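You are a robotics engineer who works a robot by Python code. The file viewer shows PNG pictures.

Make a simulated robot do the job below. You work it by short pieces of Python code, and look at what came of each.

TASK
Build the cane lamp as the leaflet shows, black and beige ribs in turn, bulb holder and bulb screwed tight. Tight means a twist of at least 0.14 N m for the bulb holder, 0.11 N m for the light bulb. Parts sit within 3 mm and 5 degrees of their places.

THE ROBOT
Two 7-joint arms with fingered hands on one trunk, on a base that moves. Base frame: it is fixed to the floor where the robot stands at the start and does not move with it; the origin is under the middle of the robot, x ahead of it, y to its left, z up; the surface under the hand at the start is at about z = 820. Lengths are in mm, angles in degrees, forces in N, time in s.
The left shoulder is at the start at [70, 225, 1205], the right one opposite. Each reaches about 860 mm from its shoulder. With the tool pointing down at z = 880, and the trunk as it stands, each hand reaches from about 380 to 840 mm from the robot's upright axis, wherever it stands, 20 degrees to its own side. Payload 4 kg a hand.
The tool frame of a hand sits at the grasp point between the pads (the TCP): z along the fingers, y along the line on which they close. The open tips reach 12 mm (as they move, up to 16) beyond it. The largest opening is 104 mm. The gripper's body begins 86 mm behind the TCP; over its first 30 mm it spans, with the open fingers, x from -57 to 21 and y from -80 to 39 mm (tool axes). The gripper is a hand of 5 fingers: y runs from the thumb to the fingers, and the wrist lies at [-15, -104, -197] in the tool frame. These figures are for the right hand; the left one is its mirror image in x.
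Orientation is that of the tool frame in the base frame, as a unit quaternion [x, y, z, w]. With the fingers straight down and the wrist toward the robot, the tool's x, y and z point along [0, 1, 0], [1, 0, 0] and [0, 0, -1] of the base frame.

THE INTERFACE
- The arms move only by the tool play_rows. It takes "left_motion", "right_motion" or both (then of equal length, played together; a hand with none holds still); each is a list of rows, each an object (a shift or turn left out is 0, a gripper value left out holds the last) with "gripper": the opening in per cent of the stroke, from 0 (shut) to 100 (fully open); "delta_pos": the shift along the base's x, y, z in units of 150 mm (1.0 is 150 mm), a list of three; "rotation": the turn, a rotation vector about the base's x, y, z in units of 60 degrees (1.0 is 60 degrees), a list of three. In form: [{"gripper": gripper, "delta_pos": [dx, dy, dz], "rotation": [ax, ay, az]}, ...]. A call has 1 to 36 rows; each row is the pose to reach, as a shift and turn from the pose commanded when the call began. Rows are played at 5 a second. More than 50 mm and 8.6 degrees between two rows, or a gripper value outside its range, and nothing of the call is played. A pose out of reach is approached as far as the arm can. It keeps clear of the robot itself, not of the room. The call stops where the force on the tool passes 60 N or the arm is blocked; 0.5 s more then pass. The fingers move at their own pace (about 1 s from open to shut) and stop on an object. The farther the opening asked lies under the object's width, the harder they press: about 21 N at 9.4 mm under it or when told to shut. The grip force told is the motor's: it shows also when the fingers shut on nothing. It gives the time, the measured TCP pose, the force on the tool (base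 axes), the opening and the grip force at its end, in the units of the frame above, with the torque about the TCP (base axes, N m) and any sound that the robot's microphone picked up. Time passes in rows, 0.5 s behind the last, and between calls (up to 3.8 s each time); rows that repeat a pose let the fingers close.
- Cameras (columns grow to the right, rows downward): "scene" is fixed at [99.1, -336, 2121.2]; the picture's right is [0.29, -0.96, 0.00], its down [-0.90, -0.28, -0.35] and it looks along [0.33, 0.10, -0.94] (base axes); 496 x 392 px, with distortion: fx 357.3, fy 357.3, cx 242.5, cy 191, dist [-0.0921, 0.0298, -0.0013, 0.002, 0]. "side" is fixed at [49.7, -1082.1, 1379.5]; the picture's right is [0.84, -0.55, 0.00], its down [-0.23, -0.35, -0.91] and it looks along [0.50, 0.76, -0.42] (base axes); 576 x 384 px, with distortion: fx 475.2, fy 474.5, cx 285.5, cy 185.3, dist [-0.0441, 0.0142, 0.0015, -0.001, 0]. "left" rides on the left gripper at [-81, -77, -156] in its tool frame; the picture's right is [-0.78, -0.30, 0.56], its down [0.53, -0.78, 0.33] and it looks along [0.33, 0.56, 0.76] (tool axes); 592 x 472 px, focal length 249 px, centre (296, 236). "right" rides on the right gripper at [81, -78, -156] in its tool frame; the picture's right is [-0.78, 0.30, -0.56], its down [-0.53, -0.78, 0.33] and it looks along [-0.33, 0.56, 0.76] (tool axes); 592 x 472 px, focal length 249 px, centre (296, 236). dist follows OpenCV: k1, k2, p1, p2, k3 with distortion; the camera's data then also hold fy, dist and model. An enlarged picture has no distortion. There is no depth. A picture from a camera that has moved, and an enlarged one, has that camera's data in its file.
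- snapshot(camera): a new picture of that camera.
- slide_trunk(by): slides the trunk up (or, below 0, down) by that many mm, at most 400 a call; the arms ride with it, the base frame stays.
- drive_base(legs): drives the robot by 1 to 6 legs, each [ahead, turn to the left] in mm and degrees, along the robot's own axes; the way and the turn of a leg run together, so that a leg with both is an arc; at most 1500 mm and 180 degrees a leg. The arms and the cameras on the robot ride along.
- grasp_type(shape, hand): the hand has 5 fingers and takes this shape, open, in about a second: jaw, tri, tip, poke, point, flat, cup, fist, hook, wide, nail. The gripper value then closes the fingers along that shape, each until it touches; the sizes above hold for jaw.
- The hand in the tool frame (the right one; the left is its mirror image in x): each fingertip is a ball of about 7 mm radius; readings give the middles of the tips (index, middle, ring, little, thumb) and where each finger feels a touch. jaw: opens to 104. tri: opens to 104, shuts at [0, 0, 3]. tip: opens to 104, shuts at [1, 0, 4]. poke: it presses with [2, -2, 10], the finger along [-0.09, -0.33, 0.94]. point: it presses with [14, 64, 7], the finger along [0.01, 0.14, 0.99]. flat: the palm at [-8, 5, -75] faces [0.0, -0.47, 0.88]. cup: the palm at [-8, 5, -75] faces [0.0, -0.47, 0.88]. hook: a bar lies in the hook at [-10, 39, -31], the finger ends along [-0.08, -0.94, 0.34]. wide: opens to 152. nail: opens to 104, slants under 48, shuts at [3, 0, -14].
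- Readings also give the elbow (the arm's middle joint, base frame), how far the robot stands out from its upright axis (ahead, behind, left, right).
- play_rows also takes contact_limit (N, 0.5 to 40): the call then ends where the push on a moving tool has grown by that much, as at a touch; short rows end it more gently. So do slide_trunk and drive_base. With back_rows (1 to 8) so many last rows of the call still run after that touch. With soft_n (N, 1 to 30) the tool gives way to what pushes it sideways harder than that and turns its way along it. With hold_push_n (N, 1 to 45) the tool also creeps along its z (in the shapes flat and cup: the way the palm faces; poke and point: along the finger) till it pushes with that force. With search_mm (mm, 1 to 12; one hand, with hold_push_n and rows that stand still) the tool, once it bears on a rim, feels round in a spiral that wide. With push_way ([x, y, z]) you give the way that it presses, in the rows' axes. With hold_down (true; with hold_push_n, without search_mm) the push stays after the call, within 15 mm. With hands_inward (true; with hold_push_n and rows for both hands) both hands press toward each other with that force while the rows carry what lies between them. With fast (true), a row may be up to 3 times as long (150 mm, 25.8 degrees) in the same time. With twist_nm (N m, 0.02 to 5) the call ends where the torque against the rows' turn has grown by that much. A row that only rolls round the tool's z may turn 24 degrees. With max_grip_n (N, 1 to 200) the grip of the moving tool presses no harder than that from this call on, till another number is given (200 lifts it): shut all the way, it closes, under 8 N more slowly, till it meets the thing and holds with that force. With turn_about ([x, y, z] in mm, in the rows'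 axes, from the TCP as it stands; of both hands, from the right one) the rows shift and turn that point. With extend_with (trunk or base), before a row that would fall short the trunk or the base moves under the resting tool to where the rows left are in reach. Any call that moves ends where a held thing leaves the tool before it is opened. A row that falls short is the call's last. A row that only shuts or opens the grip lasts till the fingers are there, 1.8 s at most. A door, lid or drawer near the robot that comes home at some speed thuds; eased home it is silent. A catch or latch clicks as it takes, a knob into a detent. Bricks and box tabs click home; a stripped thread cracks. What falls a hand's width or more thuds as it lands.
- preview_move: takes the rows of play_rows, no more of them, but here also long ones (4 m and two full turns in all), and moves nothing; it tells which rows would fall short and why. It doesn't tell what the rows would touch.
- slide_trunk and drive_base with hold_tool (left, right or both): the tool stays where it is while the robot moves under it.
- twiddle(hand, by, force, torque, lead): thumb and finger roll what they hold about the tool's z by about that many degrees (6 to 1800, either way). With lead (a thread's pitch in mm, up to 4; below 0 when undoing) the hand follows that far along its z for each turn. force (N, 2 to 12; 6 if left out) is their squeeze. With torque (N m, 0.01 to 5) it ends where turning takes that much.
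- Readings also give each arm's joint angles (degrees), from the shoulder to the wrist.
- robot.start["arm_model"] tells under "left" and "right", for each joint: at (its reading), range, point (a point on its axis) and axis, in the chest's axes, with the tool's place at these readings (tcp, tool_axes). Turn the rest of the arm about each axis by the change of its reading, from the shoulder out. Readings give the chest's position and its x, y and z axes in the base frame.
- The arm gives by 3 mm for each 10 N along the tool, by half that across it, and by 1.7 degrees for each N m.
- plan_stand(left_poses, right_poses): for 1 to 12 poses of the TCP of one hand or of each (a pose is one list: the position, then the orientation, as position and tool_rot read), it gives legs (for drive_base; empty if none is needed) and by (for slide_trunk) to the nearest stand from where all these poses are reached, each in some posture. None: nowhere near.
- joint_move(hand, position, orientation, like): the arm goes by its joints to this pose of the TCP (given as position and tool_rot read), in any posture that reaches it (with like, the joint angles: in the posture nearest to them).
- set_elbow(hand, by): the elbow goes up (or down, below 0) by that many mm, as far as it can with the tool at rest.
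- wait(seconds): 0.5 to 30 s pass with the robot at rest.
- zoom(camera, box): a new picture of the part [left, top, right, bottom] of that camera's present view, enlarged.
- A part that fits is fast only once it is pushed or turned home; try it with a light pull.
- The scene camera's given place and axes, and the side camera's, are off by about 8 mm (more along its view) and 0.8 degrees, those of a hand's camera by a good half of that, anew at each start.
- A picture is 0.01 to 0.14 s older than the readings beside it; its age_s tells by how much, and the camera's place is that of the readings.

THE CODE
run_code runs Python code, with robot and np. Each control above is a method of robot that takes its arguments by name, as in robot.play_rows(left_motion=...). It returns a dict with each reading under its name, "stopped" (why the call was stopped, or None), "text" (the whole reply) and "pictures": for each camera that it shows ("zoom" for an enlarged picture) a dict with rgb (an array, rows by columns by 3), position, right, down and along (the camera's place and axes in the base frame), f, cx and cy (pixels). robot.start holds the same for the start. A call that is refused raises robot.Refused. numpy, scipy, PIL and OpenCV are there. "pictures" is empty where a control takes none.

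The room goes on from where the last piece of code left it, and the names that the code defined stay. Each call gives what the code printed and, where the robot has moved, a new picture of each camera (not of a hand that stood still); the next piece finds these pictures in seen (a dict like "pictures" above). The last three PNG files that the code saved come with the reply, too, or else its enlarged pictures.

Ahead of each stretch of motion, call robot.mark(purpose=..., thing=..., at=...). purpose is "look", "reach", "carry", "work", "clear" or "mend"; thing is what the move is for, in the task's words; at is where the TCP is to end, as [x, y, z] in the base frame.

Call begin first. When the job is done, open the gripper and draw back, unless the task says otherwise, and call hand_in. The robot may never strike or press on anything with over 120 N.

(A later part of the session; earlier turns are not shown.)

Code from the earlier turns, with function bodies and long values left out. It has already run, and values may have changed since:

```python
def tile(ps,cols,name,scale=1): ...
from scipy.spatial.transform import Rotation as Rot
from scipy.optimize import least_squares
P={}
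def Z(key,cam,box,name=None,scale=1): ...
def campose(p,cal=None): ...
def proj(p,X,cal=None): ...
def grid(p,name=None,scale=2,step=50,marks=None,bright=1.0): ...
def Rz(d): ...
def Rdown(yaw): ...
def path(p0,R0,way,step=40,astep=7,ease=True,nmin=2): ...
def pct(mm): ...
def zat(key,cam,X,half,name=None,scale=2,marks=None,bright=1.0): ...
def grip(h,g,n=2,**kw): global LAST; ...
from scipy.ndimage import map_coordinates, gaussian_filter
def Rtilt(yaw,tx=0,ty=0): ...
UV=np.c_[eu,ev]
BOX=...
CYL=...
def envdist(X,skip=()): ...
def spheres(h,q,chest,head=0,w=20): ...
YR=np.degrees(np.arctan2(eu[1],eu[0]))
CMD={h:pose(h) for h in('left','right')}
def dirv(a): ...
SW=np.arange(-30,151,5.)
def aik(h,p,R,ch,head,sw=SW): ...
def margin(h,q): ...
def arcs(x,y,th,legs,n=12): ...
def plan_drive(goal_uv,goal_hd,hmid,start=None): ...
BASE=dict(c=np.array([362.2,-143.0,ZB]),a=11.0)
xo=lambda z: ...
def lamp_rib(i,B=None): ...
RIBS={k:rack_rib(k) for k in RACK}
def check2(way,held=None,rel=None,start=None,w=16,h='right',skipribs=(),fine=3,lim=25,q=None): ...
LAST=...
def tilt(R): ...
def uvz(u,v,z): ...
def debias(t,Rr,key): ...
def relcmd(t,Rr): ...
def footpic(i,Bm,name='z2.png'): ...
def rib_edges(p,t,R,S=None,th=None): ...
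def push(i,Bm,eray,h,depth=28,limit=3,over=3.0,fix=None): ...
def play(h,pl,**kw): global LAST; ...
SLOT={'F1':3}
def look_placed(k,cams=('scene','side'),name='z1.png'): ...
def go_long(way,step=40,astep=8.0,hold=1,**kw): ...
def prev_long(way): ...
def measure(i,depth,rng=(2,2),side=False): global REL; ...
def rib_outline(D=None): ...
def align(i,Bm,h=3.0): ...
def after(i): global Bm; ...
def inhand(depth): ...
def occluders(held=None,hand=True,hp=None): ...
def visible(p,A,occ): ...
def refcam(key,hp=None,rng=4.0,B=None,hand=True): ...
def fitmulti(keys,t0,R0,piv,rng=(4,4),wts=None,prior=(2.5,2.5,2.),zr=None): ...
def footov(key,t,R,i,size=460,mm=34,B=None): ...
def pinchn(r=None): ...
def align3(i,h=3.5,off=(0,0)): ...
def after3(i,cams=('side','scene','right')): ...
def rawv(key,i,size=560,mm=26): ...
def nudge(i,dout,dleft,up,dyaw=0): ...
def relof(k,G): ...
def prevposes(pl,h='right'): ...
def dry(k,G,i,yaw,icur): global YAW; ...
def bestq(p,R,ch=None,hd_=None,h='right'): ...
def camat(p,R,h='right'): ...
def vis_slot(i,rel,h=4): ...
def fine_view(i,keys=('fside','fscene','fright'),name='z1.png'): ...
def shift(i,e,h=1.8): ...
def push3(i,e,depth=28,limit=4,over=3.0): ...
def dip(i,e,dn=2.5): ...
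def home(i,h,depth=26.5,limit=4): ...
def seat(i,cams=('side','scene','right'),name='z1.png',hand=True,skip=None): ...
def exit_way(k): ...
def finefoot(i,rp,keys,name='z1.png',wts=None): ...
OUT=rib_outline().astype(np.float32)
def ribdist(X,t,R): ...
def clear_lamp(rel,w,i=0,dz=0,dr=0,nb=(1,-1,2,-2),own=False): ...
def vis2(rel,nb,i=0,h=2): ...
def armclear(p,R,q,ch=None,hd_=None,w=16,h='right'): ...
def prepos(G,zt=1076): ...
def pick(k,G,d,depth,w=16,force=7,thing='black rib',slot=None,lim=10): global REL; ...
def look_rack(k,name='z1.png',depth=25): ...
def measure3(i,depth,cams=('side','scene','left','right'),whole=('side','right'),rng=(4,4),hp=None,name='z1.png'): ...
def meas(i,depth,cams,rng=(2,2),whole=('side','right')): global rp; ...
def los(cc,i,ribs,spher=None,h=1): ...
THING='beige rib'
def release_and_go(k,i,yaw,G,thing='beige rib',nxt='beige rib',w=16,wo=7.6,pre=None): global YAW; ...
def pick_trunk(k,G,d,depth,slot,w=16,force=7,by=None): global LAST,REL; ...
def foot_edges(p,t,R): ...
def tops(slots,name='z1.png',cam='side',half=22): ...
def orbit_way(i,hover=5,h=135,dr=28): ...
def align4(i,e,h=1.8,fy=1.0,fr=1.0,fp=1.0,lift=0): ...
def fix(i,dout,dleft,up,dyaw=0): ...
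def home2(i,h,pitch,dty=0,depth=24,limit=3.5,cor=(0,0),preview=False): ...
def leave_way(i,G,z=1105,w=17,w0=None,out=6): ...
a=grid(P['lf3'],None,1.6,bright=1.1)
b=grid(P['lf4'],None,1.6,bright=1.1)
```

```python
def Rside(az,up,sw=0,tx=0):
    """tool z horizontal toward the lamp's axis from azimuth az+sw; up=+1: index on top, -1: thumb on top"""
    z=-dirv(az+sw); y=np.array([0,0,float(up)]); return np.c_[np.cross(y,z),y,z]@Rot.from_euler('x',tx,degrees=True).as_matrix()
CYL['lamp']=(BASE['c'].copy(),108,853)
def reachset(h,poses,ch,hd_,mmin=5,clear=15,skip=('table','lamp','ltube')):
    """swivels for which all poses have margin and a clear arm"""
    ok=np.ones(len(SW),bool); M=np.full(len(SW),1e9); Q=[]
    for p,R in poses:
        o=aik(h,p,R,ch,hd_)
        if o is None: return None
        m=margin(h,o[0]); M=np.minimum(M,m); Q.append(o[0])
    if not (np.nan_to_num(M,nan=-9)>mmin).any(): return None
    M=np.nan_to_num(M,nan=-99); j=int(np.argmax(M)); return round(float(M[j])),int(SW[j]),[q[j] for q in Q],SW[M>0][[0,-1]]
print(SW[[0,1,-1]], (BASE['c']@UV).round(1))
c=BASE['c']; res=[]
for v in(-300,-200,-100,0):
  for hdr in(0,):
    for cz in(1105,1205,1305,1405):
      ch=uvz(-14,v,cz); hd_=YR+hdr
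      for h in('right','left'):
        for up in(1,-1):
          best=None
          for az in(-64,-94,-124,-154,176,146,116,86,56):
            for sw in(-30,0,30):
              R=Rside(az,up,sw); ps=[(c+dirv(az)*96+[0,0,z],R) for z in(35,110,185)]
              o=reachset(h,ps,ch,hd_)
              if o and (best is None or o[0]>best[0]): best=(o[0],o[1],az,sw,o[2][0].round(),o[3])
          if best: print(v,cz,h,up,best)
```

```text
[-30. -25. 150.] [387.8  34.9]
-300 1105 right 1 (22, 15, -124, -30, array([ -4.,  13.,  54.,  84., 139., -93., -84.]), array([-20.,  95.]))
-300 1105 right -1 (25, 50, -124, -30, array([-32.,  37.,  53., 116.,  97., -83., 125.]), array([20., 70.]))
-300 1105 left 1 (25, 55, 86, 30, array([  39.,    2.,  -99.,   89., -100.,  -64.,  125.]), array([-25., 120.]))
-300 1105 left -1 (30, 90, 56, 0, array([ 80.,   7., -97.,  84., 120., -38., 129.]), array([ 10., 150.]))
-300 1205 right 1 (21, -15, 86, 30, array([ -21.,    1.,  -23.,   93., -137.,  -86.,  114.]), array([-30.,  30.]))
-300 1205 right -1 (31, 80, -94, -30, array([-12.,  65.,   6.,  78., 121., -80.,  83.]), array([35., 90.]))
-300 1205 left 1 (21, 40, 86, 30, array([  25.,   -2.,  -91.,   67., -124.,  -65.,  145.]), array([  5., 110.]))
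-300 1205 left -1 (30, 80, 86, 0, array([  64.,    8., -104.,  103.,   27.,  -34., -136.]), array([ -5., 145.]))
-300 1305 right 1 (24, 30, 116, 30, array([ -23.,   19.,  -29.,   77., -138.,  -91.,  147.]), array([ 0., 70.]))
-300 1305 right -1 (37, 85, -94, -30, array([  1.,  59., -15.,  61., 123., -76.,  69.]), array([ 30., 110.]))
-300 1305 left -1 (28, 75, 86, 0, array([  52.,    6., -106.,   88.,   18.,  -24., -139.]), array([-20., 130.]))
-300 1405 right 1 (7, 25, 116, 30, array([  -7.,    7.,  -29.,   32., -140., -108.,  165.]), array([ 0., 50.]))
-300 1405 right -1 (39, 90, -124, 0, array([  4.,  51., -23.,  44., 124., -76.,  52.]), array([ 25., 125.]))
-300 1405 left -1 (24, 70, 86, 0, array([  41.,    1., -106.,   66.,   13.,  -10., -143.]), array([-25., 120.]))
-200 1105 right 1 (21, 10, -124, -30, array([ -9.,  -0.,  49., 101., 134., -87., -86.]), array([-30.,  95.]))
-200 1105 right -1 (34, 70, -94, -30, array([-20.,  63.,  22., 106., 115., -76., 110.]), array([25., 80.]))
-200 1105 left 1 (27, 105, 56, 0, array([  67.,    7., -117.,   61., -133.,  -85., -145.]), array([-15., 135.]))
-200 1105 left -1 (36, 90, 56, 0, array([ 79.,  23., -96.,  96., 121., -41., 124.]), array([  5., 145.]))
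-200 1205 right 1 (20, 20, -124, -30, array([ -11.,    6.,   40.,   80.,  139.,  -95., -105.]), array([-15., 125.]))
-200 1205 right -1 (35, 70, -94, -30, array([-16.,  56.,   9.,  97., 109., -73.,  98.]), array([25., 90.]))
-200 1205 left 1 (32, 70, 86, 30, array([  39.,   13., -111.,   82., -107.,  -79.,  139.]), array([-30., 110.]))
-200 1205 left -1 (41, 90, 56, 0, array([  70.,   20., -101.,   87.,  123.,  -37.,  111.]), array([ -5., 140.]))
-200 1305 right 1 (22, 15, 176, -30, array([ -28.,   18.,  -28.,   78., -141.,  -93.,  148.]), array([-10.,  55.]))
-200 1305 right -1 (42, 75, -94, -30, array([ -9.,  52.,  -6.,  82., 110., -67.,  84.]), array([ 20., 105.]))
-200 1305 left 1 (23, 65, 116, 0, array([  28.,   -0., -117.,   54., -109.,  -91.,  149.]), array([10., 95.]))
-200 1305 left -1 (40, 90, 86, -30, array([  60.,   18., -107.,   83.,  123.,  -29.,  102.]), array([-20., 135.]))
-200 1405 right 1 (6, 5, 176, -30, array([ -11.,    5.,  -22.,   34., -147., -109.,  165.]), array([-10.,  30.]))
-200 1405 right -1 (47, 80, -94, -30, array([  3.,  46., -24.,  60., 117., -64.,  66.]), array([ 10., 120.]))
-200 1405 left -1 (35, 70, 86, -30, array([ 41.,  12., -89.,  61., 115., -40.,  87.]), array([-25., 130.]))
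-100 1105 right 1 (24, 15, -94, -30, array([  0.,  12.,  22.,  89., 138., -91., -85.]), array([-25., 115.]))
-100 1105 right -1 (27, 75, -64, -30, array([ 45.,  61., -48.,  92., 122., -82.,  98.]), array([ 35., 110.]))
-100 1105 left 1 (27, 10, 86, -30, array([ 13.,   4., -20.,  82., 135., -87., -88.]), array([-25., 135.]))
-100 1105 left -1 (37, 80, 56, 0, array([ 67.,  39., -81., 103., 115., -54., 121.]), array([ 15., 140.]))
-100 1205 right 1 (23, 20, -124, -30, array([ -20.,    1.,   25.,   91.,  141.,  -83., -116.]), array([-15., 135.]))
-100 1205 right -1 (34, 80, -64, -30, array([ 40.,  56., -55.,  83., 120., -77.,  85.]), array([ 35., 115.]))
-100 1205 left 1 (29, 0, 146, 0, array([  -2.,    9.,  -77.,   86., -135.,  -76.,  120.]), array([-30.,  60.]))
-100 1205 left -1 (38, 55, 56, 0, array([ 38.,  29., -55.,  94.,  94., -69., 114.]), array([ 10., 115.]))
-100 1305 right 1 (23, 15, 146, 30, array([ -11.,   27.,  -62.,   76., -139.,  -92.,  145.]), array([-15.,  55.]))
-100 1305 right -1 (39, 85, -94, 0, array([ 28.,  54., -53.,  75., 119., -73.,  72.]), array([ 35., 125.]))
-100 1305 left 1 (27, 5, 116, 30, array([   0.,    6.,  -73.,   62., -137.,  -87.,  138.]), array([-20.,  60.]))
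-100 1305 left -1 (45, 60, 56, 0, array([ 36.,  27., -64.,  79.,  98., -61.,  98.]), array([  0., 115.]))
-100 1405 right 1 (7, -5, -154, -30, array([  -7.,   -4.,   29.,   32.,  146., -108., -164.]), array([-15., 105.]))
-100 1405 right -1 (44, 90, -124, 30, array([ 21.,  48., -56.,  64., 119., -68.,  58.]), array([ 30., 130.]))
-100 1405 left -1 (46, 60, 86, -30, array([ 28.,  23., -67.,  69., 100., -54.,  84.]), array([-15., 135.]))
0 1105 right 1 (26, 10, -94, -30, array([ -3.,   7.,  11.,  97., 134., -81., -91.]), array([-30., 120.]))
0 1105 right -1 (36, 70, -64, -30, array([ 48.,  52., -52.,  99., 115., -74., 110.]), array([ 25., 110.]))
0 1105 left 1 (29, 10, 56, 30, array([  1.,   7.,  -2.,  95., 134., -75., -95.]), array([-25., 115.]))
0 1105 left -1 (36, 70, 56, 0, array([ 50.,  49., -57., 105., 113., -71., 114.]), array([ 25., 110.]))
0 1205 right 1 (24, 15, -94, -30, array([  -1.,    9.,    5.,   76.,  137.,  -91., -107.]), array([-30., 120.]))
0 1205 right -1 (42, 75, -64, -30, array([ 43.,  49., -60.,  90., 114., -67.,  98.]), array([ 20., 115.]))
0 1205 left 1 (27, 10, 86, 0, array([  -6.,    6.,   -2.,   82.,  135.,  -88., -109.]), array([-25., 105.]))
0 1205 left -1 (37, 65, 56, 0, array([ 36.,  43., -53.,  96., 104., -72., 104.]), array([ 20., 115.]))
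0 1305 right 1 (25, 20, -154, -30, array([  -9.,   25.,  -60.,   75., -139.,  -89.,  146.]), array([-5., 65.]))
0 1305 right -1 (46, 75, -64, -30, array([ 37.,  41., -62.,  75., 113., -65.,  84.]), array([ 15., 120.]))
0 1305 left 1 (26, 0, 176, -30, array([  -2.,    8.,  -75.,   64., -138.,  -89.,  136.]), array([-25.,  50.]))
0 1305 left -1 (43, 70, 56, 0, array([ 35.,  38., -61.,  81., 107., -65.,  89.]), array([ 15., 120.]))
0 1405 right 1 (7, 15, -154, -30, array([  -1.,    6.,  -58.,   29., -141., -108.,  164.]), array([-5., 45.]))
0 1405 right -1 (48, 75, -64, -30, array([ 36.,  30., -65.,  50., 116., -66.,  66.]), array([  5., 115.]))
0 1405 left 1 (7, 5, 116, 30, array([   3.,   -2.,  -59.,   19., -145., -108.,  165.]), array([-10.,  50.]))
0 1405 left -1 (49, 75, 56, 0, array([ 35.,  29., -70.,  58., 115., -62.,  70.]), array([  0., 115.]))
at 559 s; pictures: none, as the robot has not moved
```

```python
RING={'L':dict(c=np.array([581,385.]),r=92.5,z=30.2),'M':dict(c=np.array([521.5,-340]),r=82.3,z=105.1),'S':dict(c=np.array([674,18.]),r=69,z=159.5)}
CAP=np.array([616.5,578.])
def evalp(h,poses,ch,hd_,w=14,skip=('table','lamp','ltube')):
    o=reachset(h,poses,ch,hd_,0)
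    if o is None: return None
    cl=(1e9,); body=1e9
    for (p,R),q in zip(poses,o[2]):
        X,r,n=spheres(h,q,ch,hd_,w); D=envdist(X,skip)
        cl=min([cl]+[(round(float((d-r).min())),k,n[np.argmin(d-r)]) for k,d in D.items()]); m=np.array([x!='upper' for x in n]); body=min(body,(np.linalg.norm(X[m,:2]-ch[:2],axis=1)-r[m]).min())
    return o[0],cl,round(body),o[1],o[2][0].round().tolist()
def sc_(o): return -99 if o is None else min(o[0]*1.2,o[1][0],(o[2]-130)/2)
def pickpose(k,az): return np.r_[RING[k]['c'],827]+RING[k]['r']*dirv(az),Rdown(az+180)
def holdpose(k,az,z): return c+RING[k]['r']*dirv(az)+[0,0,z],Rdown(az+180)
def sidepose(k,az,sw,z): R=Rside(az,-1,sw); return c+RING[k]['r']*dirv(az)+[0,0,z]-3.5*R[:,2],R
def bestof(h,cands,ch,hd_):
    b=max(((sc_(o:=evalp(h,ps,ch,hd_)),key,o) for key,ps in cands),key=lambda x:x[0]); return b
def standeval(u,v,hdr,cz,verbose=False):
    ch=uvz(u,v,cz); hd_=YR+hdr; out={}
    out['pickL']=bestof('left',[(az,[pickpose('L',az)]) for az in(90,120,150,180)],ch,hd_)
    out['holdL']=bestof('left',[(az,[holdpose('L',az,z) for z in(190,240)]) for az in(86,116)],ch,hd_)
    out['sideL']=bestof('right',[((az,sw),[sidepose('L',az,sw,z) for z in(35,190)]) for az in(-124,-154) for sw in(-20,0,20)],ch,hd_)
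    out['pickM']=bestof('right',[(az,[pickpose('M',az)]) for az in(-60,-90,-120,-150,180)],ch,hd_)
    out['holdM']=bestof('right',[(az,[holdpose('M',az,z) for z in(200,240)]) for az in(-64,-94,-124)],ch,hd_)
    out['sideM']=bestof('left',[((az,sw),[sidepose('M',az,sw,z) for z in(110,200)]) for az in(56,86,116) for sw in(-20,0,20)],ch,hd_)
    out['pickS']=bestof('right',[(az,[pickpose('S',az)]) for az in(-60,-90,-120,-150,180)],ch,hd_)
    out['cap']=bestof('left',[(y,[(np.r_[CAP,856],Rdown(y)),(c+[0,0,240],Rdown(y-40))]) for y in(-30,0,30)],ch,hd_)
    if verbose:
        for k,b in out.items(): print('  ',k,b)
    return {k:round(b[0]) for k,b in out.items()}
for cz in(1355,1270):
  for u in(-14,-70):
    for v in(35,-40,-110):
      for hdr in(0,20):
        o=standeval(u,v,hdr,cz); print(cz,u,v,hdr,min(o.values()),list(o.values()))
```

```text
1355 -14 35 0 -99 [67, 18, 1, -1, 47, 15, -99, 20]
1355 -14 35 20 -99 [62, 38, -20, -1, 42, 25, 27, -99]
1355 -14 -40 0 -6 [61, 22, -6, -4, 44, 15, 13, 26]
1355 -14 -40 20 -12 [84, 43, -12, -1, 41, 22, 27, 20]
1355 -14 -110 0 -10 [71, 29, 18, -10, 42, 14, 27, 23]
1355 -14 -110 20 -10 [72, 32, 10, -10, 41, 31, 27, 12]
1355 -70 35 0 -99 [65, 32, 6, -13, 55, 15, -99, -99]
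1355 -70 35 20 -99 [43, 54, -20, -1, 48, 37, 18, -99]
1355 -70 -40 0 -99 [77, 36, 15, -10, 55, 15, -99, 31]
1355 -70 -40 20 -99 [71, 41, -6, -6, 43, 37, 27, -99]
1355 -70 -110 0 -10 [71, 42, 26, -10, 53, 26, 10, 23]
1355 -70 -110 20 -10 [84, 29, 19, -10, 41, 41, 27, 5]
1270 -14 35 0 -20 [59, 17, -20, -1, 40, 11, 6, 19]
1270 -14 35 20 -31 [83, 37, -31, 46, 41, 15, 27, 24]
1270 -14 -40 0 -20 [66, 20, -20, -1, 38, 11, 26, 29]
1270 -14 -40 20 -20 [70, 42, -20, 26, 38, 15, 27, 19]
1270 -14 -110 0 -8 [60, 28, 6, -8, 41, 14, 27, 23]
1270 -14 -110 20 -4 [73, 32, -4, -1, 30, 22, 27, 12]
1270 -70 35 0 -99 [70, 31, -16, -7, 54, 15, -99, 30]
1270 -70 35 20 -99 [68, 53, -20, -1, 40, 28, 27, -99]
1270 -70 -40 0 -13 [66, 35, 8, -13, 49, 15, 6, 32]
1270 -70 -40 20 -20 [82, 42, -20, -1, 36, 29, 27, 18]
1270 -70 -110 0 -15 [72, 41, 16, -15, 46, 15, 27, 23]
1270 -70 -110 20 -10 [70, 29, 10, -10, 38, 35, 27, 10]
at 559 s; pictures: none, as the robot has not moved
```

```python
def evalp(h,poses,ch,hd_,w=14,skip=('table','lamp','ltube'),allsw=False):
    Q=[]
    for p,R in poses:
        o=aik(h,p,R,ch,hd_)
        if o is None: return None
        Q.append(o[0])
    M=np.nan_to_num(np.min([margin(h,q) for q in Q],0),nan=-99); res=[]
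    for j in np.nonzero(M>8)[0][::3]:
        cl=(1e9,); body=1e9
        for q in Q:
            X,r,n=spheres(h,q[j],ch,hd_,w); D=envdist(X,skip)
            cl=min([cl]+[(round(float((d-r).min())),k,n[np.argmin(d-r)]) for k,d in D.items()]); m=np.array([x!='upper' for x in n]); body=min(body,(np.linalg.norm(X[m,:2]-ch[:2],axis=1)-r[m]).min())
        res.append((round(M[j]),cl,round(body),int(SW[j]),Q[0][j].round().tolist()))
    if allsw: return res
    return max(res,key=sc_) if res else None
for st in[(-40,-110,15,1355),(-40,-40,10,1355),(-14,-110,0,1355)]:
    print(st); standeval(*st,verbose=True)
```

```text
(-40, -110, 15, 1355)
   pickL (73.2, 150, (61, (119, 'g1', 'cam'), 398, 60, [7.0, 41.0, -22.0, 83.0, 57.0, -42.0, -25.0]))
   holdL (37.199999999999996, 86, (31, (86, 'Y2n', 'ttip'), 284, 70, [65.0, 8.0, -84.0, 99.0, 69.0, -59.0, -6.0]))
   sideL (18.0, (-124, -20), (15, (40, 'crate', 'cam'), 175, 30, [-25.0, -3.0, 44.0, 103.0, 69.0, -79.0, 89.0]))
   pickM (-10, 180, (15, (-10, 'postL', 'fore'), 221, -30, [21.0, -8.0, 63.0, 86.0, 12.0, -72.0, -68.0]))
   holdM (38.4, -64, (32, (122, 'Gn', 'ttip'), 484, 95, [73.0, 70.0, -87.0, 96.0, 120.0, -81.0, -98.0]))
   sideM (32.4, (86, 20), (27, (43, 'Y2', 'imcp'), 260, 75, [52.0, 19.0, -105.0, 104.0, 10.0, -31.0, -133.0]))
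   pickS (27, -150, (23, (27, 'Y2n', 'cam'), 270, 5, [27.0, 0.0, -9.0, 58.0, 22.0, -52.0, -31.0]))
   cap (18.0, -30, (15, (21, 'g3', 'lmcp'), 312, 70, [46.0, 40.0, -46.0, 27.0, 102.0, -47.0, -71.0]))
(-40, -40, 10, 1355)
   pickL (84.0, 150, (70, (119, 'g1', 'cam'), 435, 75, [5.0, 51.0, -21.0, 74.0, 78.0, -37.0, -38.0]))
   holdL (38.4, 86, (32, (86, 'Y2n', 'ttip'), 293, 60, [53.0, 23.0, -69.0, 109.0, 67.0, -68.0, -13.0]))
   sideL (10.799999999999999, (-124, -20), (9, (40, 'crate', 'cam'), 168, 20, [-27.0, -3.0, 27.0, 108.0, 62.0, -69.0, 97.0]))
   pickM (-1, -120, (27, (-1, 'boltL', 'fore'), 408, 30, [39.0, 28.0, -5.0, 29.0, 65.0, -75.0, -101.0]))
   holdM (43.199999999999996, -64, (36, (122, 'Gn', 'ttip'), 462, 100, [86.0, 53.0, -103.0, 93.0, 125.0, -72.0, -93.0]))
   sideM (22.8, (86, 20), (19, (43, 'Y2', 'imcp'), 213, 10, [-6.0, 11.0, -31.0, 111.0, 39.0, -58.0, 139.0]))
   pickS (27, -150, (24, (27, 'Y2n', 'cam'), 328, 50, [47.0, 1.0, -61.0, 37.0, 47.0, -34.0, -6.0]))
   cap (23, 0, (23, (23, 'g3', 'lpip'), 289, 60, [37.0, 44.0, -26.0, 29.0, 77.0, -37.0, -36.0]))
(-14, -110, 0, 1355)
   pickL (68.39999999999999, 120, (57, (144, 'g3', 'flange'), 430, 75, [-9.0, 51.0, -2.0, 71.0, 95.0, -54.0, -78.0]))
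   holdL (28.799999999999997, 86, (24, (86, 'Y2n', 'ttip'), 258, 45, [39.0, 19.0, -58.0, 117.0, 51.0, -79.0, -4.0]))
   sideL (18.0, (-124, -20), (15, (40, 'crate', 'cam'), 187, 20, [-21.0, 1.0, 28.0, 103.0, 64.0, -78.0, 92.0]))
   pickM (-10, 180, (10, (-10, 'postL', 'fore'), 197, -30, [19.0, -13.0, 44.0, 82.0, 10.0, -69.0, -63.0]))
   holdM (42.0, -94, (35, (133, 'boltL', 'tmeta'), 440, 75, [44.0, 60.0, -51.0, 107.0, 103.0, -78.0, -66.0]))
   sideM (16.8, (86, 20), (14, (43, 'Y2', 'imcp'), 235, 55, [26.0, 35.0, -81.0, 117.0, 3.0, -39.0, -144.0]))
   pickS (27, -150, (25, (27, 'Y2n', 'cam'), 327, 55, [47.0, 2.0, -68.0, 43.0, 53.0, -35.0, -10.0]))
   cap (23, 0, (23, (23, 'g3', 'lpip'), 279, 75, [-6.0, 55.0, -0.0, 68.0, 61.0, -34.0, -4.0]))
at 559 s; pictures: none, as the robot has not moved
```

```python
def pickpose(k,az,ins=False,ty=0): return np.r_[RING[k]['c'],830]+RING[k]['r']*dirv(az),Rtilt(az+(0 if ins else 180),0,ty)
def holdpose(k,az,z,ins=False,ty=0): return c+RING[k]['r']*dirv(az)+[0,0,z],Rtilt(az+(0 if ins else 180),0,ty)
def standeval(u,v,hdr,cz,verbose=False):
    ch=uvz(u,v,cz); hd_=YR+hdr; out={}
    out['sideL']=bestof('right',[((az,sw),[sidepose('L',az,sw,z) for z in(35,190)]) for az,sw in((-124,-20),(-124,-12),(-154,18),(-154,10))],ch,hd_)
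    out['pickM']=bestof('right',[((az,i,ty),[pickpose('M',az,i,ty)]) for az,i in((-60,0),(-90,0),(-120,0),(0,1),(-30,1)) for ty in(0,20)],ch,hd_)
    out['sideM']=bestof('left',[((az,sw),[sidepose('M',az,sw,z) for z in(110,200)]) for az,sw in((86,10),(86,20),(116,-10),(116,-20))],ch,hd_)
    out['pickS']=bestof('right',[((az,i),[pickpose('S',az,i)]) for az,i in((-150,0),(-120,0),(180,0),(10,1))],ch,hd_)
    out['cap']=bestof('left',[(y,[(np.r_[CAP,856],Rdown(y))]) for y in(-30,0,30)],ch,hd_)
    if verbose:
        for k,b in out.items(): print('  ',k,b)
    return {k:round(b[0]) for k,b in out.items()}
import time; t0=time.time()
for cz in(1355,):
  for u in(-14,-55):
    for v in(-20,-70,-120):
      for hdr in(-10,5,20):
        o=standeval(u,v,hdr,cz); print(cz,u,v,hdr,min(o.values()),list(o.values()))
print(time.time()-t0)
```

```text
1355 -14 -20 -10 -99 [18, -99, -99, -99, 34]
1355 -14 -20 5 12 [12, 41, 19, 22, 34]
1355 -14 -20 20 -99 [-99, 43, 29, 32, 34]
1355 -14 -70 -10 -99 [19, -99, -99, -99, 34]
1355 -14 -70 5 17 [17, 44, 20, 27, 34]
1355 -14 -70 20 14 [14, 45, 29, 33, 34]
1355 -14 -120 -10 -99 [24, -99, 13, -99, 34]
1355 -14 -120 5 18 [18, 45, 24, 27, 34]
1355 -14 -120 20 18 [18, 46, 32, 34, 34]
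1355 -55 -20 -10 -99 [23, -99, 16, -99, 34]
1355 -55 -20 5 -99 [18, 32, 26, -99, 34]
1355 -55 -20 20 -99 [12, 42, 32, 27, -99]
1355 -55 -70 -10 -99 [26, -99, 17, -99, 34]
1355 -55 -70 5 18 [18, 31, 29, 22, 34]
1355 -55 -70 20 18 [18, 45, 37, 27, 34]
1355 -55 -120 -10 -99 [31, -99, 19, -99, 34]
1355 -55 -120 5 23 [23, 24, 29, 27, 34]
1355 -55 -120 20 20 [20, 45, 40, 32, 34]
19.410354137420654
at 559 s; pictures: none, as the robot has not moved
```

```python
ST=(-35,-110,15,1357); standeval(*ST,verbose=True)
chN=uvz(ST[0],ST[1],ST[3]); hdN=YR+ST[2]; print(chN,hdN)
def here(p,R,ch=None,hd_=None):
    ch=chN if ch is None else ch; hd_=hdN if hd_ is None else hd_
    c0=np.array(LAST['chest position']); h0=LAST['robot x, y, heading'][2]; D=Rz(h0-hd_); return c0+D@(p-ch),D@R
for az,sw in((-124,-20),(-154,15),(-124,-12)):
    print(az,sw)
    for z in(190,35):
        for x in evalp('right',[sidepose('L',az,sw,z)],chN,hdN,allsw=True): print('   ',z,x)
for legs in [plan_drive(np.array(ST[:2],float),ST[2],hm) for hm in(95,110,125)]:
    print(np.round(legs[0]),legs[1][:,0].max().round())
```

```text
sideL (18.0, (-124, -20), (15, (40, 'crate', 'cam'), 171, 30, [-26.0, -3.0, 45.0, 103.0, 69.0, -79.0, 88.0]))
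   pickM (45, (-30, 1, 0), (42, (45, 'Gn', 'cam'), 349, 15, [26.0, 19.0, 10.0, 53.0, 5.0, -46.0, 12.0]))
   sideM (32.4, (86, 20), (27, (43, 'Y2', 'imcp'), 255, 80, [56.0, 18.0, -110.0, 105.0, 5.0, -30.0, -124.0]))
   pickS (28.799999999999997, (-120, 0), (24, (30, 'Gn', 'fore'), 339, 0, [46.0, 1.0, 1.0, 26.0, 38.0, -60.0, -79.0]))
   cap (34, 30, (29, (34, 'g3', 'rpip'), 312, -15, [30.0, 6.0, 35.0, 60.0, -11.0, -51.0, -2.0]))
[  -2.51  115.41 1357.  ] -1.4051885324780429
-124 -20
    190 (10, (95, 'boltL', 'cam'), 146, 15, [-17.0, -7.0, 59.0, 129.0, 68.0, -105.0, 109.0])
    190 (15, (95, 'boltL', 'cam'), 198, 30, [-28.0, 0.0, 51.0, 129.0, 74.0, -92.0, 114.0])
    190 (15, (95, 'boltL', 'cam'), 259, 45, [-38.0, 9.0, 45.0, 129.0, 79.0, -78.0, 117.0])
    190 (15, (95, 'boltL', 'cam'), 318, 60, [-47.0, 19.0, 40.0, 129.0, 84.0, -64.0, 119.0])
    190 (10, (95, 'boltL', 'cam'), 361, 75, [-56.0, 30.0, 36.0, 129.0, 89.0, -50.0, 120.0])
    35 (8, (40, 'crate', 'cam'), 105, 5, [-10.0, -15.0, 64.0, 103.0, 55.0, -97.0, 79.0])
    35 (14, (40, 'crate', 'cam'), 138, 20, [-20.0, -9.0, 52.0, 103.0, 64.0, -87.0, 85.0])
    35 (22, (40, 'crate', 'cam'), 189, 35, [-28.0, -1.0, 41.0, 103.0, 72.0, -75.0, 90.0])
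    35 (31, (40, 'crate', 'cam'), 246, 50, [-35.0, 8.0, 32.0, 103.0, 80.0, -64.0, 93.0])
    35 (26, (40, 'crate', 'cam'), 301, 65, [-40.0, 19.0, 24.0, 103.0, 88.0, -52.0, 95.0])
    35 (21, (40, 'crate', 'cam'), 350, 80, [-45.0, 29.0, 15.0, 103.0, 97.0, -40.0, 94.0])
    35 (19, (40, 'crate', 'cam'), 387, 95, [-47.0, 40.0, 7.0, 103.0, 111.0, -28.0, 89.0])
    35 (18, (40, 'crate', 'cam'), 398, 110, [-48.0, 52.0, -2.0, 103.0, 135.0, -18.0, 72.0])
    35 (24, (40, 'crate', 'cam'), 398, 135, [-38.0, 70.0, -27.0, 103.0, -140.0, -17.0, -0.0])
    35 (41, (40, 'crate', 'cam'), 398, 150, [-7.0, 78.0, -67.0, 103.0, -113.0, -26.0, -20.0])
-154 15
    190 (9, (116, 'boltL', 'cam'), 130, 20, [-23.0, -11.0, 58.0, 133.0, 71.0, -106.0, 105.0])
    190 (11, (116, 'boltL', 'cam'), 190, 35, [-34.0, -3.0, 50.0, 133.0, 77.0, -93.0, 109.0])
    190 (11, (116, 'boltL', 'cam'), 254, 50, [-43.0, 6.0, 43.0, 133.0, 81.0, -79.0, 112.0])
    190 (11, (116, 'boltL', 'cam'), 310, 65, [-52.0, 16.0, 38.0, 133.0, 86.0, -65.0, 113.0])
    35 (9, (40, 'crate', 'cam'), 110, 20, [-21.0, -14.0, 54.0, 106.0, 62.0, -92.0, 79.0])
    35 (17, (40, 'crate', 'cam'), 164, 35, [-30.0, -6.0, 43.0, 106.0, 70.0, -81.0, 84.0])
    35 (26, (40, 'crate', 'cam'), 223, 50, [-37.0, 3.0, 33.0, 106.0, 78.0, -69.0, 88.0])
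    35 (23, (40, 'crate', 'cam'), 281, 65, [-43.0, 13.0, 25.0, 106.0, 85.0, -57.0, 90.0])
    35 (19, (40, 'crate', 'cam'), 331, 80, [-47.0, 24.0, 17.0, 106.0, 94.0, -45.0, 90.0])
    35 (16, (40, 'crate', 'cam'), 359, 95, [-50.0, 35.0, 9.0, 106.0, 105.0, -32.0, 87.0])
    35 (14, (40, 'crate', 'cam'), 359, 110, [-52.0, 47.0, -0.0, 106.0, 124.0, -21.0, 75.0])
    35 (23, (40, 'crate', 'cam'), 359, 140, [-40.0, 70.0, -29.0, 106.0, -141.0, -16.0, -6.0])
-124 -12
    190 (9, (76, 'boltL', 'cam'), 187, 20, [-19.0, 0.0, 55.0, 125.0, 73.0, -106.0, 108.0])
    190 (19, (76, 'boltL', 'cam'), 240, 35, [-29.0, 8.0, 49.0, 125.0, 80.0, -93.0, 111.0])
    190 (19, (76, 'boltL', 'cam'), 297, 50, [-38.0, 17.0, 43.0, 125.0, 86.0, -79.0, 113.0])
    190 (19, (76, 'boltL', 'cam'), 351, 65, [-47.0, 27.0, 39.0, 125.0, 92.0, -65.0, 113.0])
    190 (9, (76, 'boltL', 'cam'), 391, 80, [-57.0, 37.0, 36.0, 125.0, 99.0, -52.0, 112.0])
    35 (9, (18, 'postL', 'cam'), 127, 0, [-5.0, -12.0, 66.0, 99.0, 50.0, -106.0, 73.0])
    35 (17, (18, 'postL', 'cam'), 149, 15, [-15.0, -6.0, 55.0, 99.0, 61.0, -96.0, 80.0])
    35 (24, (18, 'postL', 'cam'), 193, 30, [-23.0, 1.0, 44.0, 99.0, 70.0, -85.0, 85.0])
    35 (32, (18, 'postL', 'cam'), 245, 45, [-30.0, 9.0, 35.0, 99.0, 79.0, -74.0, 88.0])
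    35 (30, (18, 'postL', 'cam'), 299, 60, [-36.0, 19.0, 26.0, 99.0, 88.0, -62.0, 90.0])
    35 (25, (18, 'postL', 'cam'), 349, 75, [-41.0, 29.0, 18.0, 99.0, 97.0, -50.0, 89.0])
    35 (22, (18, 'postL', 'cam'), 391, 90, [-44.0, 40.0, 10.0, 99.0, 109.0, -39.0, 85.0])
    35 (21, (18, 'postL', 'cam'), 411, 105, [-45.0, 51.0, 0.0, 99.0, 127.0, -29.0, 75.0])
    35 (13, (18, 'postL', 'cam'), 411, 140, [-25.0, 76.0, -42.0, 99.0, -151.0, -22.0, 10.0])
[[1171.   55.]
 [-860.  -80.]] 424.0
[[ 992.   70.]
 [-643.  -95.]] 277.0
[[ 790.   85.]
 [-401. -110.]] 178.0
at 559 s; pictures: none, as the robot has not moved
```

```python
p,R=CMD['right']; o=dirv(BASE['a']-60)
way=[(p+o*9+[0,0,7],R,None),(p+o*16+[0,0,30],R,None),(np.r_[(p+16*o)[:2],1080],R,None),(np.r_[(p+10*o)[:2],1130],R,pct(20))]
check2(way,lim=15,w=8.5)
if prev_long(way):
    robot.mark(purpose='clear',thing='beige rib',at=way[-1][0].tolist()); r=grip('right',pct(8.5),1); pinchn()
    pl=path(*CMD['right'],way[:2],9,8,ease=False); pl+=path(*pl[-1][:2],way[2:],35,8)
    r=play('right',pl)
    tops([1,2,3,4,5,0])
x0,y0,t0=LAST['robot x, y, heading']; d=chN[:2]-[x0,y0]; a=np.degrees(np.arctan2(d[1],d[0])); legs=[[0,a-t0],[np.linalg.norm(d),0],[0,hdN-a]]; print(legs)
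```

```text
ik 0 [ 61.  60. -69. 123.  57. -54.  60.] [((-0.5, 'ttip', '1/10'), 'hand-ribs')]
  preview: every row is in reach
right t 560.1 p [ 403.3 -187.9 1006.9] yaw 36.2 z [-0.2   0.3  -0.93] F [1.0, -0.1, -0.7] M [0.01, -0.02, -0.04] w 9.1 gf 0.1 stop: None
   | right_mean force: [0.09, 0.14, 1.03]
   | right joints allow a turn about the tool's z of: [130.0, -20.0]
  tips [ 1.3 12.3  4. ] [  0.7 -12.3   3.2] normal [0.02 1.   0.03]
right t 562.4 p [ 410.  -196.1 1131.5] yaw 36.2 z [-0.2   0.3  -0.93] F [0.2, -0.7, 0.2] M [-0.02, 0.02, 0.02] w 19.4 gf 0.1 stop: None
   | right joints allow a turn about the tool's z of: [120.0, -210.0]
[[0, np.float64(53.369576364079016)], [np.float64(392.9243286040813), 0], [0, np.float64(-78.37476489655705)]]
at 562 s; pictures: scene, right, side, z1.png
```

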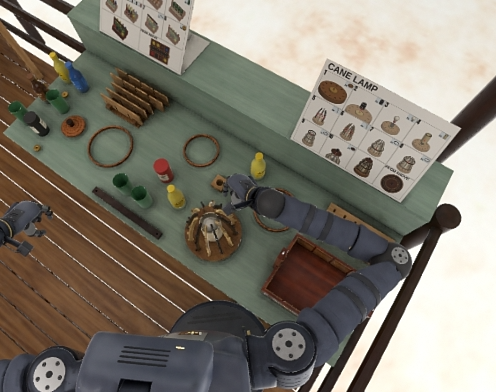

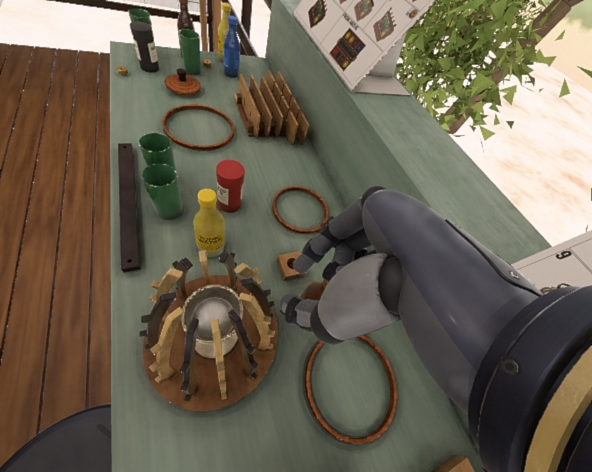

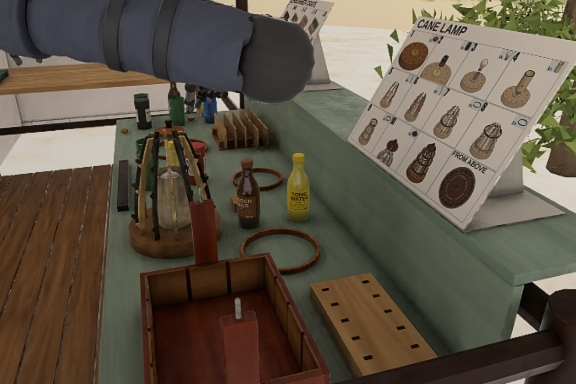

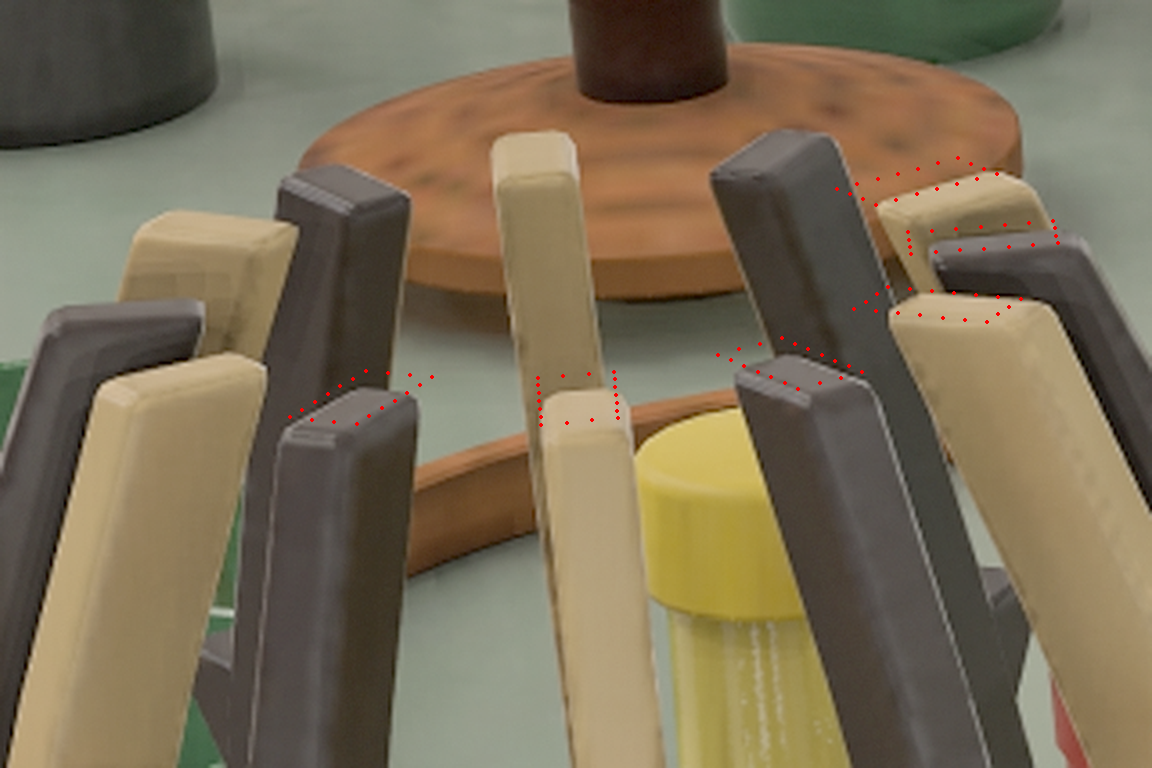

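```python
ims=[]
for k,hs in(('L',32),('M',32),('S',28)):
    ims.append(zat('sc'+k,'scene',np.r_[RING[k]['c'],825],hs,None,1,bright=1.3))
ims.append(zat('scC','scene',np.r_[CAP,840],20,None,1,bright=1.3))
tile(ims,2,'z1.png')
ims=[zat('rtM','right',np.r_[RING['M']['c'],825],75,None,1,bright=1.3),zat('rtS','right',np.r_[RING['S']['c'],825],49,None,1,bright=1.3),zat('sdM','side',np.r_[RING['M']['c'],825],48,None,1,bright=1.5),zat('sdS','side',np.r_[RING['S']['c'],825],40,None,1,bright=1.5)]
tile(ims,2,'z2.png')
```

```text
at 562 s; pictures: z1.png, z2.png
```

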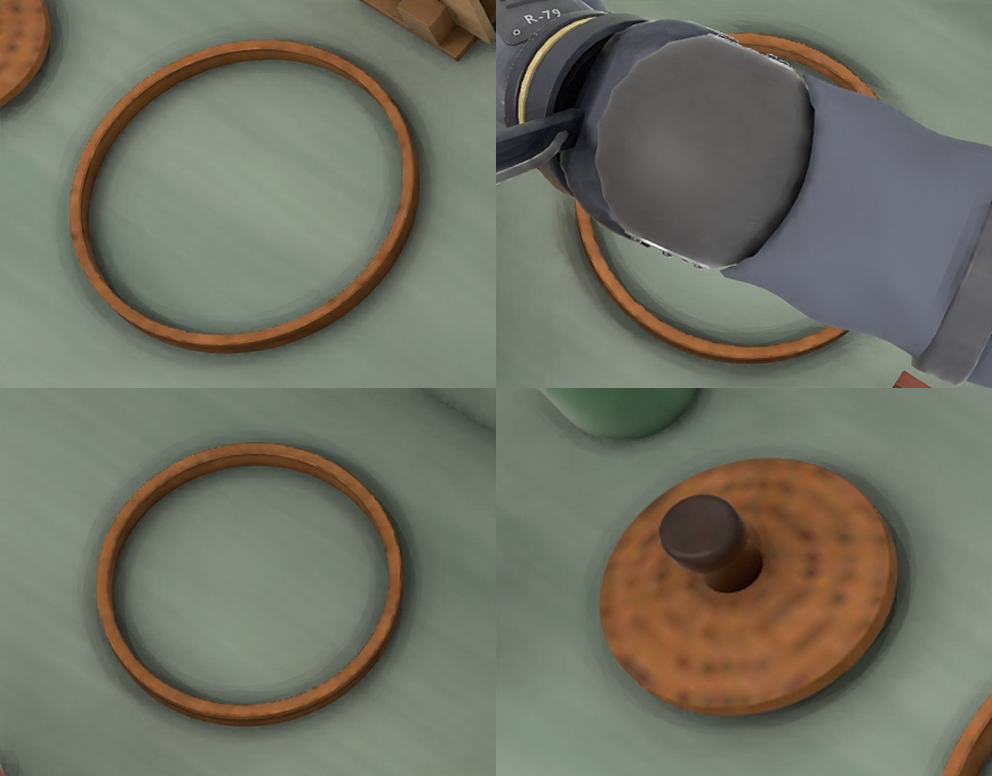

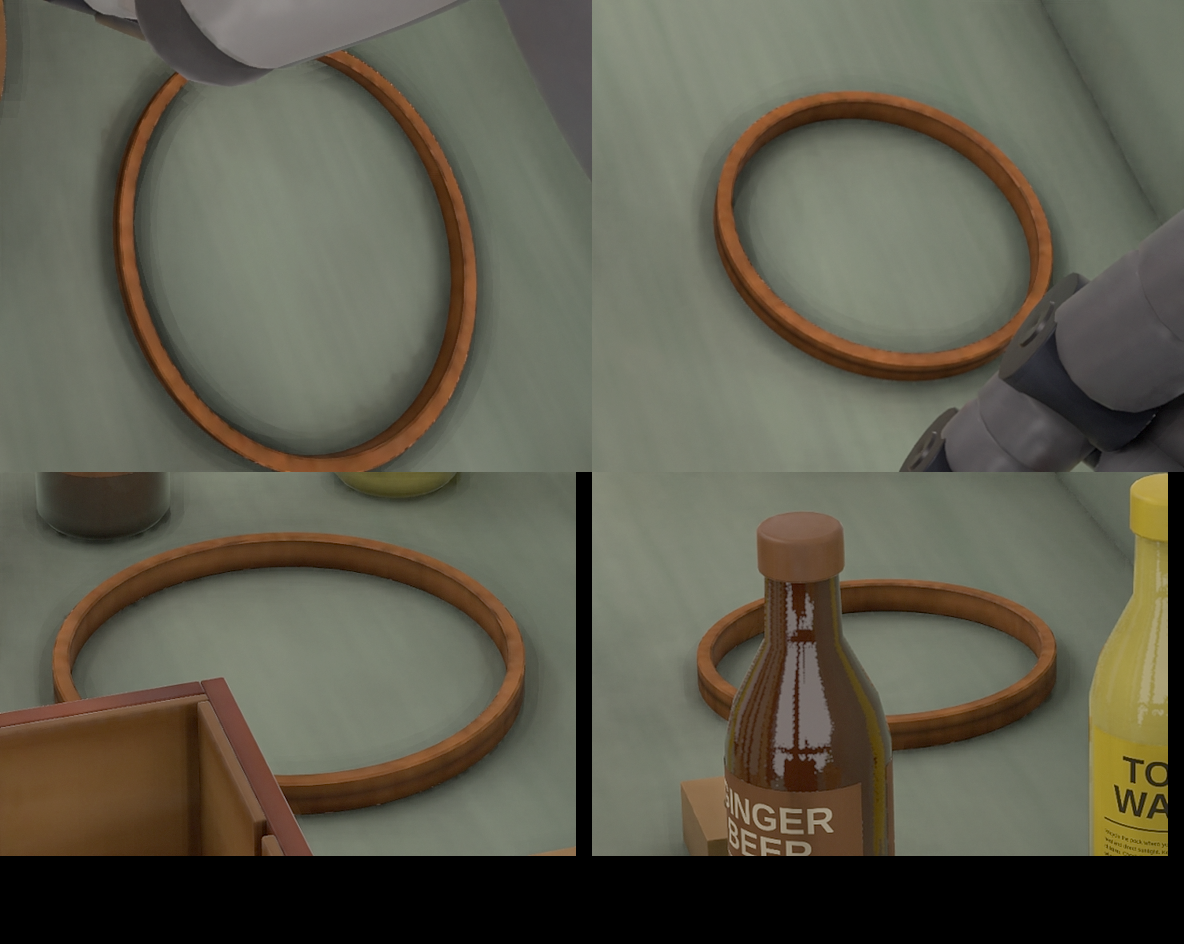

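```python
def ring_sil(p,cen,Rr,rm,w,hh,th=None,b=.8):
    """silhouette points of a ring (centre of its mid-plane cen); returns points, tangent mates, outward 2d-normal mates"""
    th=np.radians(np.arange(0,360,3.)) if th is None else th; er=np.c_[np.cos(th),np.sin(th),0*th]@Rr.T; ez=Rr[:,2]; et=np.cross(ez,er); M=cen+rm*er; v=campose(p)[1]-M
    vr=(v*er).sum(1); vz=v@ez; n=np.c_[vz,-vr]; n/=np.linalg.norm(n,axis=1)[:,None]; A=[];B=[];N=[]
    for s in(1,-1):
        m=s*n; q=np.sign(m)*[w/2-b,hh/2-b]+b*m; a=M+q[:,:1]*er+q[:,1:]*ez; A.append(a); B.append(a+.5*et); N.append(a+.5*(m[:,:1]*er+m[:,1:]*ez))
    return np.concatenate(A),np.concatenate(B),np.concatenate(N)
def hue(p,sig):
    a=np.asarray(p['rgb']).astype(float)+6; return gaussian_filter(np.clip((a[...,0]-a[...,1])/(a[...,0]+a[...,1]),-.05,.25),sig)
def ring_obs(p,cen,Rr,rm,w,hh,rng=4,occ=None,th=None,thr=.1):
    """edge points in the picture near the model's silhouette"""
    pxmm=p['f']/np.linalg.norm(campose(p)[1]-cen); Hh=hue(p,max(.8,.15*pxmm)); A,B,N=ring_sil(p,cen,Rr,rm,w,hh,th); a=proj(p,A); d=proj(p,B)-a; n=np.c_[-d[:,1],d[:,0]]; n/=np.linalg.norm(n,axis=1)[:,None]; n*=np.sign(((proj(p,N)-a)*n).sum(1))[:,None]
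    s=np.linspace(-rng,rng,41)*pxmm; Q=a[:,None]+s[None,:,None]*n[:,None]; V=map_coordinates(Hh,(Q-.5).reshape(-1,2).T[::-1],order=1,mode='nearest').reshape(len(a),-1); g=V[:,:-4]-V[:,4:]; j=g.argmax(1); gm=g.max(1)
    wgt=np.clip(g-.5*gm[:,None],0,None)*(np.abs(np.arange(37)[None]-j[:,None])<5); off=(wgt*s[2:-2]).sum(1)/(wgt.sum(1)+1e-9); Hs,Ws=Hh.shape
    ok=(gm>thr*min(1,rng/3))&(j>0)&(j<36)&(a[:,0]>3)&(a[:,0]<Ws-3)&(a[:,1]>3)&(a[:,1]<Hs-3)
    if occ is not None: ok&=visible(p,A,occ)
    return a+off[:,None]*n,n,ok,pxmm
def fitring(keys,x0,free,rngs=(7,4,2.5),occ=None,th=None,shift=0,wts=None,thr=.1):
    """x = cx,cy,cz,rx,ry(deg),rm,w,h"""
    x=np.array(x0,float); free=list(free); RRm=lambda x:Rot.from_rotvec(np.radians([x[3],x[4],0])).as_matrix(); sh=np.zeros((len(keys),2)); wts=wts or [1]*len(keys)
    for rng in rngs:
        O=[ring_obs(P[k],x[:3],RRm(x),*x[5:],rng=rng,occ=occ,th=th,thr=thr) for k in keys]
        def res(v):
            y=x.copy(); y[free]=v[:len(free)]; out=[]; S_=v[len(free):].reshape(-1,2) if shift else sh
            for k,(q,n,ok,s),d,w_ in zip(keys,O,S_,wts): out.append(w_*((proj(P[k],ring_sil(P[k],y[:3],RRm(y),*y[5:],th)[0])+d*s-q)*n).sum(1)[ok]/s)
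            return np.concatenate(out+([S_.ravel()/shift] if shift else []))
        s=least_squares(res,np.r_[x[free],sh.ravel()] if shift else x[free],loss='cauchy',f_scale=.4); x[free]=s.x[:len(free)]
        if shift: sh=s.x[len(free):].reshape(-1,2)
    print('  ring',x.round(2),'n',[int(o[2].sum()) for o in O],'med %.2f'%np.median(np.abs(s.fun)),sh.round(1).tolist() if shift else ''); return x
def ringov(key,x,scale=1,bright=1.4,extra=()):
    Rr=Rot.from_rotvec(np.radians([x[3],x[4],0])).as_matrix(); return grid(P[key],None,scale,bright=bright,marks=[proj(P[key],ring_sil(P[key],x[:3],Rr,*x[5:],np.radians(np.arange(0,360,6.)))[0])]+[(proj(P[key],e_),(0,255,0)) for e_ in extra])
XR={}
for k,keys in(('L',['scL']),('M',['rtM']),('M',['sdM']),('M',['scM']),('S',['scS']),('S',['rtS']),('S',['sdS'])):
    print(k,keys,end=''); XR[keys[0]]=fitring(keys,[*RING[k]['c'],824.5,0,0,RING[k]['r'],6,10],[0,1,5,6,7])
tile([ringov(k,XR[k]) for k in('scL','scS','rtM','sdM')],2,'z1.png')
```

```text
L ['scL']  ring [582.05 387.17 824.5    0.     0.    91.18   3.9   16.91] n [14] med 0.03 
M ['rtM']  ring [ 522.24 -341.58  824.5     0.      0.     82.37    6.29   12.68] n [45] med 0.07 
M ['sdM']  ring [ 522.78 -338.09  824.5     0.      0.     82.32    6.19   12.54] n [190] med 0.05 
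M ['scM']  ring [ 521.93 -340.38  824.5     0.      0.     82.26    6.1    13.18] n [65] med 0.07 
S ['scS']  ring [674.49  17.85 824.5    0.     0.    69.14   6.52  11.65] n [206] med 0.06 
S ['rtS']  ring [675.01  17.33 824.5    0.     0.    69.29   6.53  11.86] n [223] med 0.05 
S ['sdS']  ring [675.21  20.56 824.5    0.     0.    69.28   5.9   12.82] n [162] med 0.05
at 562 s; pictures: z1.png
```

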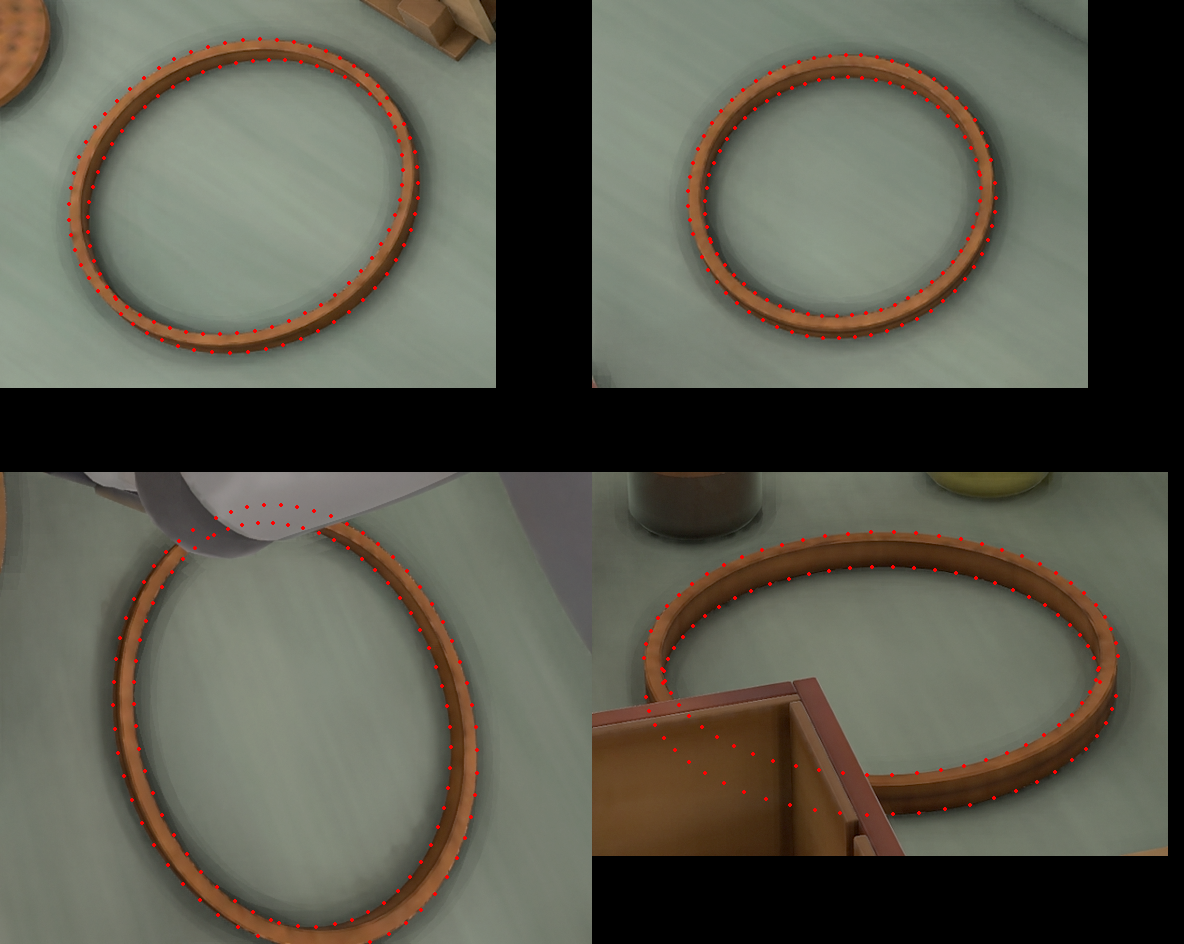

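```python
for k,keys in(('L',['scL']),('M',['rtM']),('M',['sdM']),('M',['scM']),('S',['scS']),('S',['rtS']),('S',['sdS'])):
    print(k,keys,end=''); XR[keys[0]]=fitring(keys,[*RING[k]['c'],825.5,0,0,RING[k]['r'],6,12],[0,1,5,6,7],thr=.045)
# sweep of the arms during the drive
x0,y0,t0=LAST['robot x, y, heading']; tr=arcs(x0,y0,t0,legs); worst={}
for x,y,t in tr[::2]:
    for h in('left','right'):
        X,r_,n=spheres(h,np.array(LAST[h+'_joint angles']),np.array([x,y,LAST['chest position'][2]]),t,20)
        for o,d in envdist(X).items(): worst[o]=min(worst.get(o,1e9),(d-r_).min())
        worst['lamp top']=min(worst.get('lamp top',1e9),(np.linalg.norm(X-(c+[0,0,170]),axis=1)-r_-58).min())
print(sorted((round(v),k) for k,v in worst.items())[:5])
```

```text
L ['scL']  ring [581.76 386.19 825.5    0.     0.    91.04   6.49  11.78] n [240] med 0.10 
M ['rtM']  ring [ 521.83 -341.36  825.5     0.      0.     82.19    6.34   12.56] n [193] med 0.10 
M ['sdM']  ring [ 521.92 -339.43  825.5     0.      0.     82.17    6.17   12.53] n [193] med 0.06 
M ['scM']  ring [ 521.61 -340.35  825.5     0.      0.     82.21    6.18   12.88] n [115] med 0.08 
S ['scS']  ring [674.04  17.59 825.5    0.     0.    69.09   6.45  11.79] n [240] med 0.07 
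S ['rtS']  ring [674.29  16.83 825.5    0.     0.    69.14   6.46  11.91] n [237] med 0.05 
S ['sdS']  ring [674.08  18.57 825.5    0.     0.    69.14   5.94  12.76] n [176] med 0.05 
[(45, 'lamp top'), (138, 'Y2n'), (139, 'ltube'), (171, 'Gn'), (183, 'g1')]
at 562 s; pictures: none, as the robot has not moved
```

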